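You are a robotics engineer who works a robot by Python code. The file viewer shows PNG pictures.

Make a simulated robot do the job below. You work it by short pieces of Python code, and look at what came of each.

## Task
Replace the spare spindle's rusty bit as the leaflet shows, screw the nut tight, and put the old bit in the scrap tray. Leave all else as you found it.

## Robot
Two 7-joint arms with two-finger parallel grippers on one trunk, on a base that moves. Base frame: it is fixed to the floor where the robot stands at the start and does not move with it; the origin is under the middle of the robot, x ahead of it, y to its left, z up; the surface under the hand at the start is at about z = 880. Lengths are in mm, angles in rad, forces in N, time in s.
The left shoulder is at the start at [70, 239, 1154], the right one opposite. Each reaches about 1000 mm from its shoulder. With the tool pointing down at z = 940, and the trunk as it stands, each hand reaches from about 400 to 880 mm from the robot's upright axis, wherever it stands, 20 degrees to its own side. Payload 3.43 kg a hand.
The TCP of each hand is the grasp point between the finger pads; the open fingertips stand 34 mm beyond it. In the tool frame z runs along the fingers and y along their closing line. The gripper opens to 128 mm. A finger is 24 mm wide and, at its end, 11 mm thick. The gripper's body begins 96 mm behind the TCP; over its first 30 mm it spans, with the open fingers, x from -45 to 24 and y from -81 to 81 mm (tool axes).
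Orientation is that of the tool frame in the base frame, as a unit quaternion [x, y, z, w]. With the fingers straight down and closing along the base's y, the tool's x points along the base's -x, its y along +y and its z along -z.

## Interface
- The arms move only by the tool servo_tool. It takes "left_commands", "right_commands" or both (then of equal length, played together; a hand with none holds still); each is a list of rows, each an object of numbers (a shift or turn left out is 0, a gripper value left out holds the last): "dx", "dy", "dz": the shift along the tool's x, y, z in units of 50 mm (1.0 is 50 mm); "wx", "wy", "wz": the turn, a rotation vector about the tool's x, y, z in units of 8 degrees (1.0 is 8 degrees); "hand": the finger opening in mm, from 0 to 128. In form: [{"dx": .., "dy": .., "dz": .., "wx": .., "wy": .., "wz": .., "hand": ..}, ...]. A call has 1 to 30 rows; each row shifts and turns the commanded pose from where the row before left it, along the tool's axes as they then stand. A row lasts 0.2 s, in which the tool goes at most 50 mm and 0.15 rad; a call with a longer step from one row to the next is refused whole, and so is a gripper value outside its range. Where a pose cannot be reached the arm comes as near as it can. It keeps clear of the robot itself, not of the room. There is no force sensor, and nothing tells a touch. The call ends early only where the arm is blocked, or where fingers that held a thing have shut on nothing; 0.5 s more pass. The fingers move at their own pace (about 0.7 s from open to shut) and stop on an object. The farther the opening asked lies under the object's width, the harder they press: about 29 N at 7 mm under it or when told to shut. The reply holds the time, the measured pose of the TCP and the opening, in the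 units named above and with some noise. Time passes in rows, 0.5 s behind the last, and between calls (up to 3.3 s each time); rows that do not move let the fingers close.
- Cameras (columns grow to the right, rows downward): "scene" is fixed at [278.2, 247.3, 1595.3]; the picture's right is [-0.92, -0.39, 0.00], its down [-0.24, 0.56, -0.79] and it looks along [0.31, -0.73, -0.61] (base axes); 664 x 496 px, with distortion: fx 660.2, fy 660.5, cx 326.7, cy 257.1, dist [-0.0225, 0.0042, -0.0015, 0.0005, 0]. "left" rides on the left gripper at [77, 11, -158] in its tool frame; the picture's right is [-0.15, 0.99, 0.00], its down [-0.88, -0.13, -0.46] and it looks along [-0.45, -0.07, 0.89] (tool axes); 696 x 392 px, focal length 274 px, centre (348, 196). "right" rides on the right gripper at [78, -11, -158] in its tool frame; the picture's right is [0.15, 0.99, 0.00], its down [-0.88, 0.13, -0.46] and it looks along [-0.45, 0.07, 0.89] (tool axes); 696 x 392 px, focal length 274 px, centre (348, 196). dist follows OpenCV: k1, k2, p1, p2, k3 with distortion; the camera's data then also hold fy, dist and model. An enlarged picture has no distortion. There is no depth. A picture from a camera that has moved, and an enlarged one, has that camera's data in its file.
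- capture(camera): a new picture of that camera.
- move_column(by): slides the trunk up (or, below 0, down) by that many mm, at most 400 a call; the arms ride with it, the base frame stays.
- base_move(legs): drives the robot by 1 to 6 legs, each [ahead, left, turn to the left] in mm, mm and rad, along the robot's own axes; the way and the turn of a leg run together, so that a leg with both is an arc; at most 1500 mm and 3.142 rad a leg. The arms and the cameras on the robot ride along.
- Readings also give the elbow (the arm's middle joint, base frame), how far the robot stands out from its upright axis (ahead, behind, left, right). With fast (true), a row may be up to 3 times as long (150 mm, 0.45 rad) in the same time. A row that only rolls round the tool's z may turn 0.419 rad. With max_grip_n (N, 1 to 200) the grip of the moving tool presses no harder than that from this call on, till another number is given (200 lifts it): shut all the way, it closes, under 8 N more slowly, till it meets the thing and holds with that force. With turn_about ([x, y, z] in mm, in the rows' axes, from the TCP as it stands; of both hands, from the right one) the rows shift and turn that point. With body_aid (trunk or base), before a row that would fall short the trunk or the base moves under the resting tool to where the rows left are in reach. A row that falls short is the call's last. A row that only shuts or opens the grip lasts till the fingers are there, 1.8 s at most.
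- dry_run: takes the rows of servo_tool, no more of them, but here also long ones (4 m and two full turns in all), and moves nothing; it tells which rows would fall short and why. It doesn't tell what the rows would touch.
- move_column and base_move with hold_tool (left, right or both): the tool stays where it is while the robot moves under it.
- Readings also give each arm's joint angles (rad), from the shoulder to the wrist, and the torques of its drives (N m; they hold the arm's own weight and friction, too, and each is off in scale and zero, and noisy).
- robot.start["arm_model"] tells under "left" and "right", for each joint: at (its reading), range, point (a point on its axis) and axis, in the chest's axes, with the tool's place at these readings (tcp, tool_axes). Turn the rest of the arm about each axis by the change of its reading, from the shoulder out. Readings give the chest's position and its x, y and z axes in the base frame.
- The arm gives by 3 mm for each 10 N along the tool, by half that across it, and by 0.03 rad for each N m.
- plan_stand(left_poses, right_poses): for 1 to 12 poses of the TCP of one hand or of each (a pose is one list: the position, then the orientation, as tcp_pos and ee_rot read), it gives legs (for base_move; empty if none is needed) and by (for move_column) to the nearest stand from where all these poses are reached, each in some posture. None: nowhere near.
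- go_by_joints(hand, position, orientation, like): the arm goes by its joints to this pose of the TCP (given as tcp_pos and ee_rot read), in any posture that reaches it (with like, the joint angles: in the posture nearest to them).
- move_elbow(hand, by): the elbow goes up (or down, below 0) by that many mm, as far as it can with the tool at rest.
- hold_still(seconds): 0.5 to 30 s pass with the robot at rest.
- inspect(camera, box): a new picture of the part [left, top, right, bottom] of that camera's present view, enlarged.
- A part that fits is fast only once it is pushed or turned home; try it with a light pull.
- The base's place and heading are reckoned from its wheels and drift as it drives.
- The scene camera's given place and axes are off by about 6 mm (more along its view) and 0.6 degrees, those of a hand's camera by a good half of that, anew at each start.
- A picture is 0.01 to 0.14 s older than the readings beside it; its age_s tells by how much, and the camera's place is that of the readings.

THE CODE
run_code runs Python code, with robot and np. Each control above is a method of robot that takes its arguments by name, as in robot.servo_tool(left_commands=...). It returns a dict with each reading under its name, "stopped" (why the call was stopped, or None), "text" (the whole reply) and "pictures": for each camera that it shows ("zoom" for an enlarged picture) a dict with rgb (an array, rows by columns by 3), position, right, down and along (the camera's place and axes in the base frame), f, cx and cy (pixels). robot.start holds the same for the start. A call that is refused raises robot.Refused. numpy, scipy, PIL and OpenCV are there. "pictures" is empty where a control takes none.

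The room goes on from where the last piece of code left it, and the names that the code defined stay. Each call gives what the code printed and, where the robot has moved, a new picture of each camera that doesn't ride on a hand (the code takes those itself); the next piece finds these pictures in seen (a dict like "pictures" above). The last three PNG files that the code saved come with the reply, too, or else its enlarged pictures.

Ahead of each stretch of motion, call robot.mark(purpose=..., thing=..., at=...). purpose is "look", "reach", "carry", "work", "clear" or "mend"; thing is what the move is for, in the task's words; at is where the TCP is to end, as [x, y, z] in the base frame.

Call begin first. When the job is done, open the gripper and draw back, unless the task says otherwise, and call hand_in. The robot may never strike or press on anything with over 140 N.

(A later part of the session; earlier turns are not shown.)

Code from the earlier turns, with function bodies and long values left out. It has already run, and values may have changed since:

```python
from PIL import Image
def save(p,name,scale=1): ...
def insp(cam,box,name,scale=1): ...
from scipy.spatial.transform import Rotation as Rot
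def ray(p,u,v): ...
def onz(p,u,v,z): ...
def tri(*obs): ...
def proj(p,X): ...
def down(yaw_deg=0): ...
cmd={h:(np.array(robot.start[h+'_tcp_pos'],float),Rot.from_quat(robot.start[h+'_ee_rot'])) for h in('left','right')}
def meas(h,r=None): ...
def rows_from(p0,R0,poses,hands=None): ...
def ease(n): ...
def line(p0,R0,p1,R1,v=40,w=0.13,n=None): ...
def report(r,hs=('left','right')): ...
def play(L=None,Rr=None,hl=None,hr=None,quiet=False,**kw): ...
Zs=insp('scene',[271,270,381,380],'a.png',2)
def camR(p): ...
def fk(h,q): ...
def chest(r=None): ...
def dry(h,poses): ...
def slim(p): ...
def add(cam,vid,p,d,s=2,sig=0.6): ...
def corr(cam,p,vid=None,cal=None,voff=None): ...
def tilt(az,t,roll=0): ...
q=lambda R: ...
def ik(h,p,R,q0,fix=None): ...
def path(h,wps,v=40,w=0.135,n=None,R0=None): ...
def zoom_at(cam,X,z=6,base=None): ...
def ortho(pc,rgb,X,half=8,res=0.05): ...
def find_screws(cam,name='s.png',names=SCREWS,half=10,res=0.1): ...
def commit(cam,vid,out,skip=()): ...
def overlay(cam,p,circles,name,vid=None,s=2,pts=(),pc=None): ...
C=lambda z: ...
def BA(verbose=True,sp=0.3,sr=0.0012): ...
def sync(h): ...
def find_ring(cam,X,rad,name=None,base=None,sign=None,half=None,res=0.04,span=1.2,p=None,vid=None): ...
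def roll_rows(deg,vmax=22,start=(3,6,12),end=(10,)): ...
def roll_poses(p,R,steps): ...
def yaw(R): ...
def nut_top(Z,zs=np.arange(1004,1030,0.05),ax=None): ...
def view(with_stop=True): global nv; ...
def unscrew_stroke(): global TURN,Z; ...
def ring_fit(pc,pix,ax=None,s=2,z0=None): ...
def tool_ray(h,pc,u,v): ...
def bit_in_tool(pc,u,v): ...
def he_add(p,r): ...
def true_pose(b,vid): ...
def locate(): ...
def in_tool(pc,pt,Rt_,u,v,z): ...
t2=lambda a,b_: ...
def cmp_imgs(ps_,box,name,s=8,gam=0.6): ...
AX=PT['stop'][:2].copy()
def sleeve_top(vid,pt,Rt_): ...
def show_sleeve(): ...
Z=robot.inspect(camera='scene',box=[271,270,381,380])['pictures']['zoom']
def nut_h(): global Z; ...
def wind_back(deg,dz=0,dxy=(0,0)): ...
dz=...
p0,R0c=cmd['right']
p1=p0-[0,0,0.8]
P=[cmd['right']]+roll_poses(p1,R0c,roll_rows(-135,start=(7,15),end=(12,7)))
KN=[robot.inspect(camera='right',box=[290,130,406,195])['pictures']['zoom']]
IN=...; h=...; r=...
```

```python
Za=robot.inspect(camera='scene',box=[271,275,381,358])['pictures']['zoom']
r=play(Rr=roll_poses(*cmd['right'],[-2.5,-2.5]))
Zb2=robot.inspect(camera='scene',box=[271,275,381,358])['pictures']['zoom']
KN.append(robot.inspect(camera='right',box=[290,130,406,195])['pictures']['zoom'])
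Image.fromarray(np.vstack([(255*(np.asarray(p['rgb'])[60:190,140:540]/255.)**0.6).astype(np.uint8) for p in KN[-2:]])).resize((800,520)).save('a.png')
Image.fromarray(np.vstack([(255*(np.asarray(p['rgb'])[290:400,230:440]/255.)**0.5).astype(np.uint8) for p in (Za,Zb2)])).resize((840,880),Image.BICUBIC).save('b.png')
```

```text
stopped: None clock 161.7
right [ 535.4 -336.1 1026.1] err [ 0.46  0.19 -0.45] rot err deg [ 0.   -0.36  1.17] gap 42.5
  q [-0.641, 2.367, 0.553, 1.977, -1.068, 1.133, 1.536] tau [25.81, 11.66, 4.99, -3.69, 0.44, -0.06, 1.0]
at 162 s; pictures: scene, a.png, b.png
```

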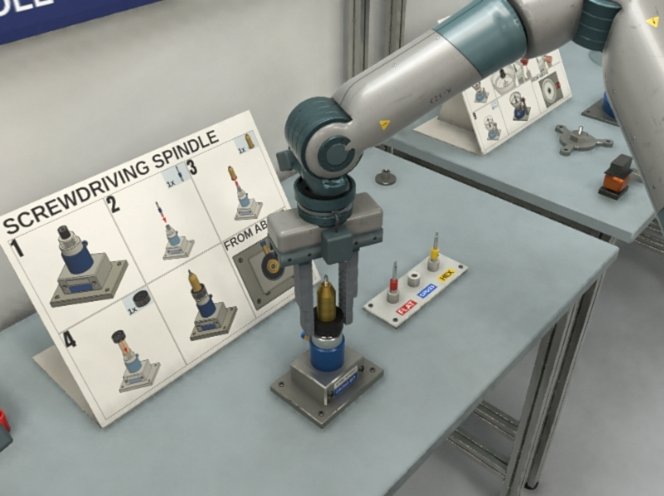

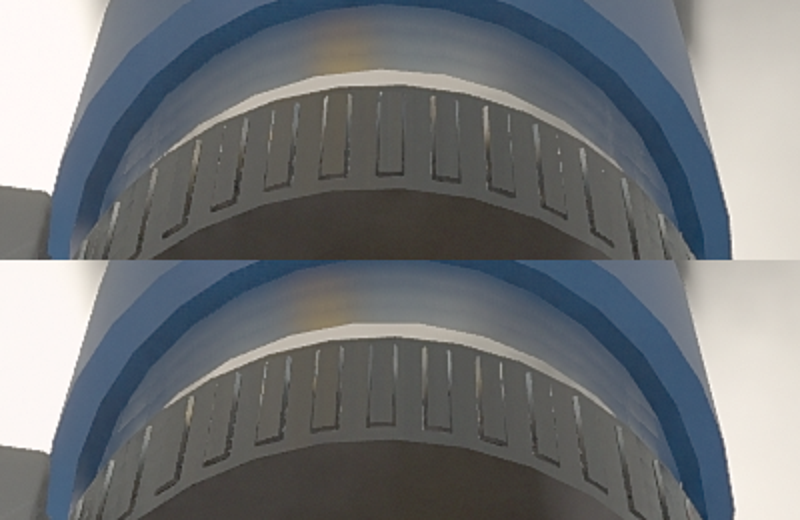

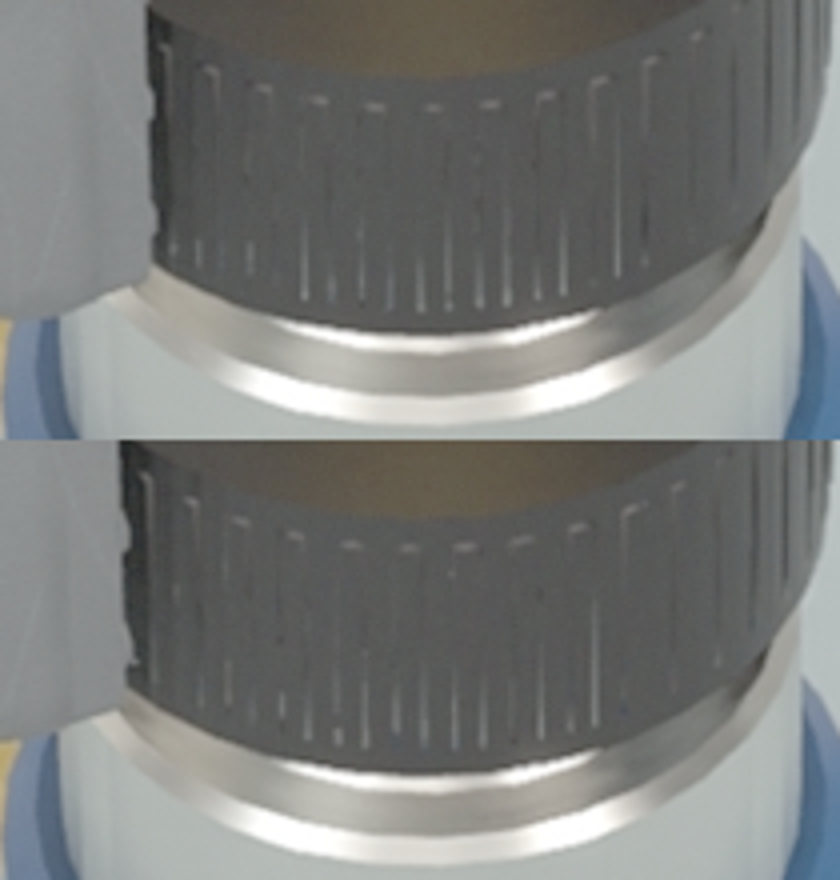

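```python
p0,R0c=cmd['right']
robot.mark(purpose='clear',thing='nut',at=[430,-440,1230])
r=play(Rr=[(p0,R0c)],hr=[66],quiet=True)
sync('right'); sync('left'); p0,R0c=cmd['right']
PR=path('right',[(p0+[0,0,100],R0c),([430,-440,1230],Rot.from_euler('z',30,degrees=True)*R0c)],v=35)
PL=path('left',[([650,130,1180],tilt(-10,25,10))],n=len(PR))
print(robot.dry_run(left_commands=rows_from(*cmd['left'],PL),right_commands=rows_from(*cmd['right'],PR))['text'])
r=play(L=PL,Rr=PR,hl=np.linspace(40,128,len(PR)),hr=np.linspace(70,128,len(PR)))
h=nut_h()
cmp_imgs([Zs,Z],[210,10,460,400],'a.png',s=3,gam=0.9)
b=robot.capture(camera='left')['pictures']['left']; save(b,'l.png',2)
Zh=zoom_at('left',[955,-38,890],5); save(Zh,'b.png',2)
```

```text
every row is in reach
stopped: None clock 164.9
left [ 649.8  128.6 1180.8] err [-0.2 -1.4  0.8] rot err deg [-0.1   0.02  0.21] gap 128.2
  q [2.0, 0.579, -1.517, 1.759, -1.536, 1.555, -1.941] tau [25.43, -2.5, 4.89, -3.76, 0.23, -0.1, 0.17]
right [ 429.3 -438.8 1231.2] err [-0.7  1.2  1.2] rot err deg [-0.33 -0.21 -0.15] gap 128.2
  q [-0.19, 2.105, 0.658, 1.871, -0.937, 1.775, 0.874] tau [15.94, 21.41, 5.0, -4.94, -0.1, 0.11, -0.05]
nut [(1009.77, 73), (1009.95, 80)] above tight [-0.03 -0.02]
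at 165 s; pictures: scene, a.png, l.png, b.png
```

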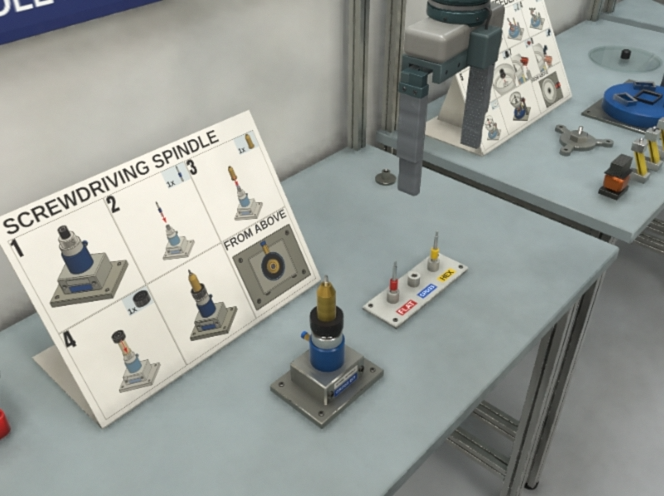

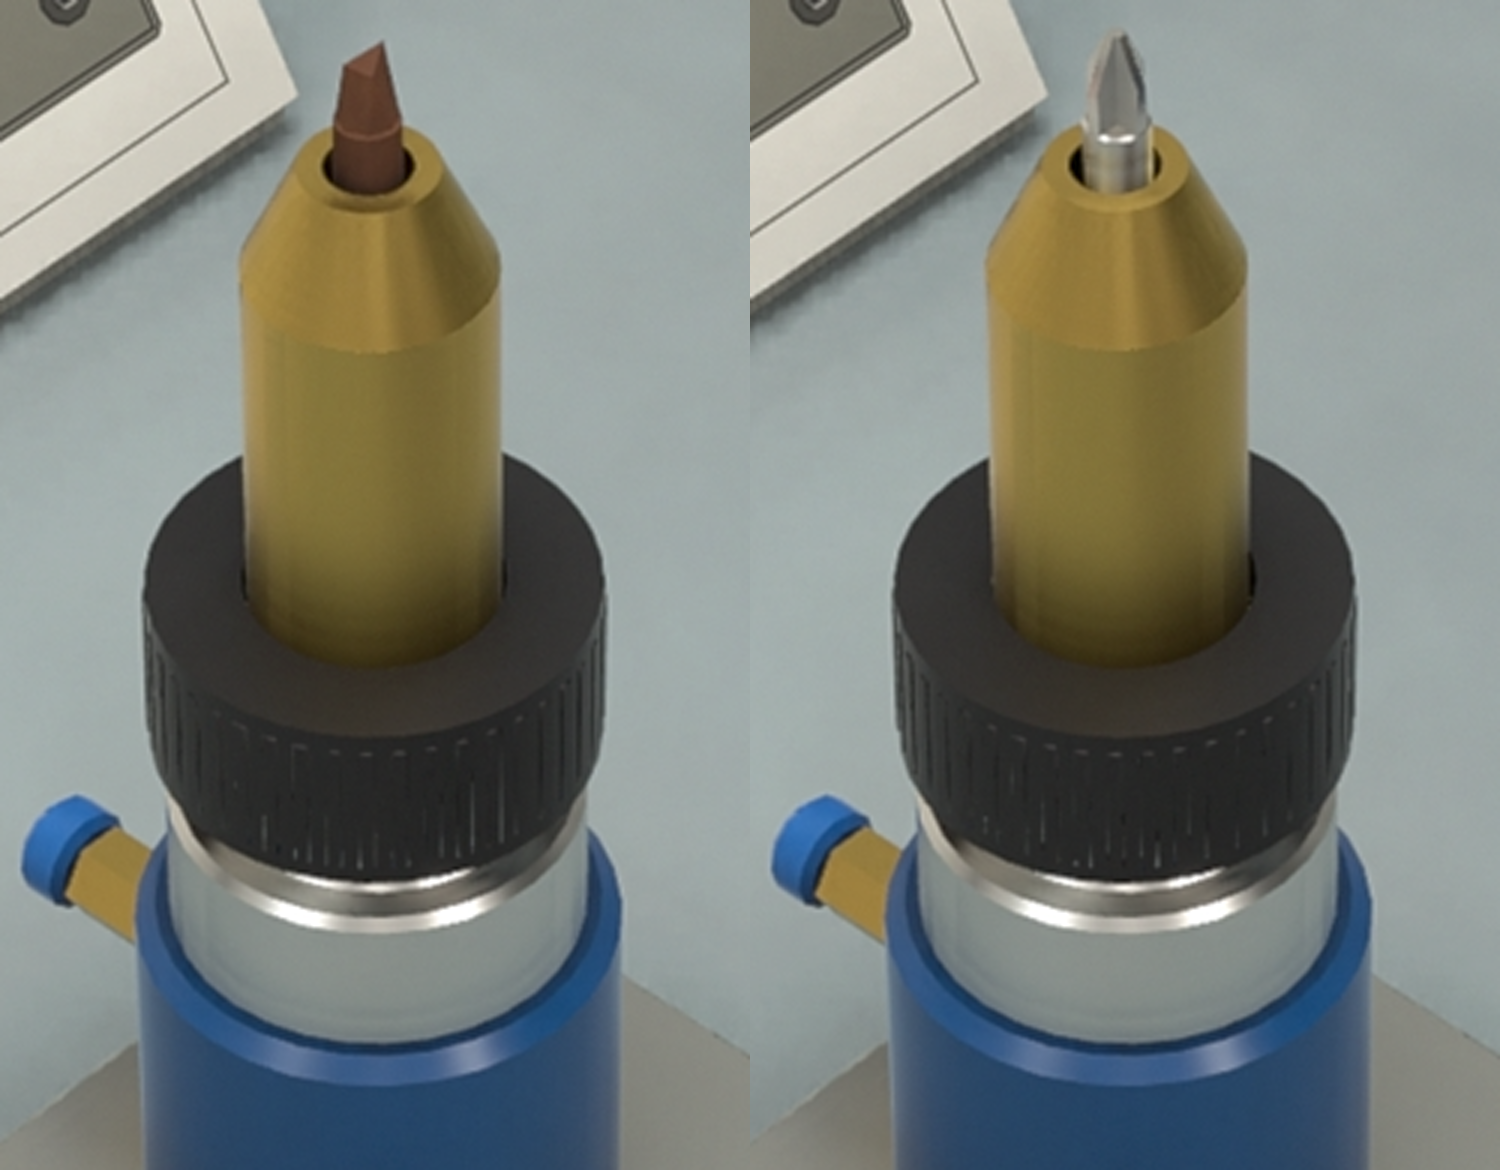

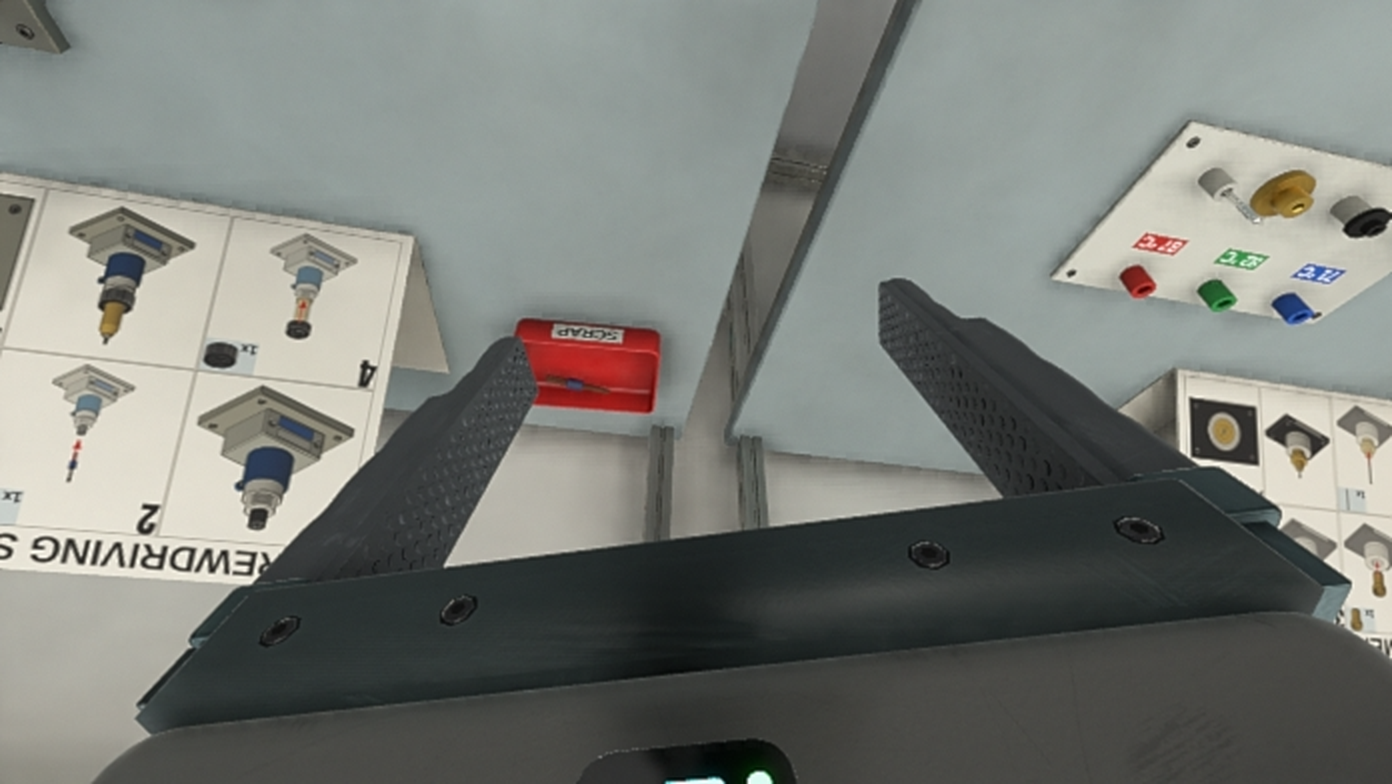

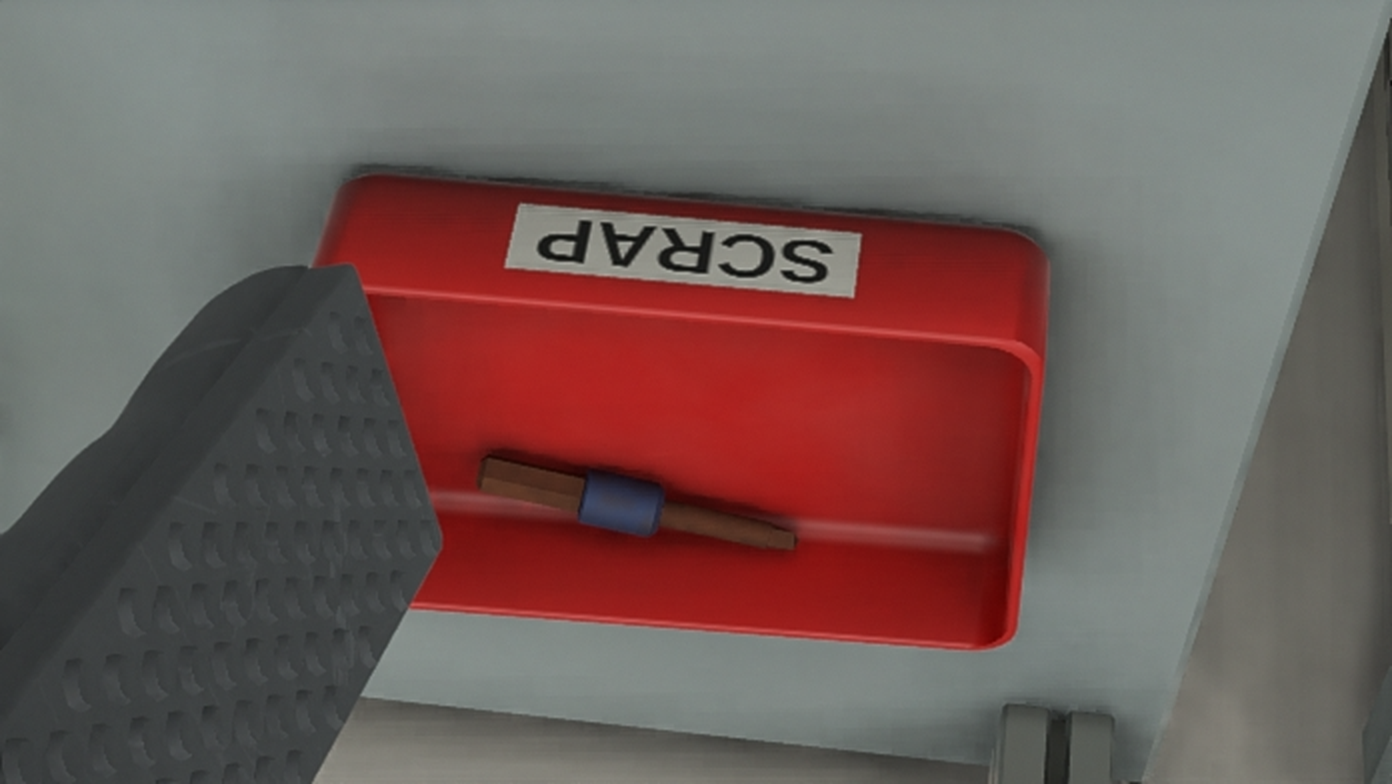

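Request:
hand_in()

```text
Handed in.
```

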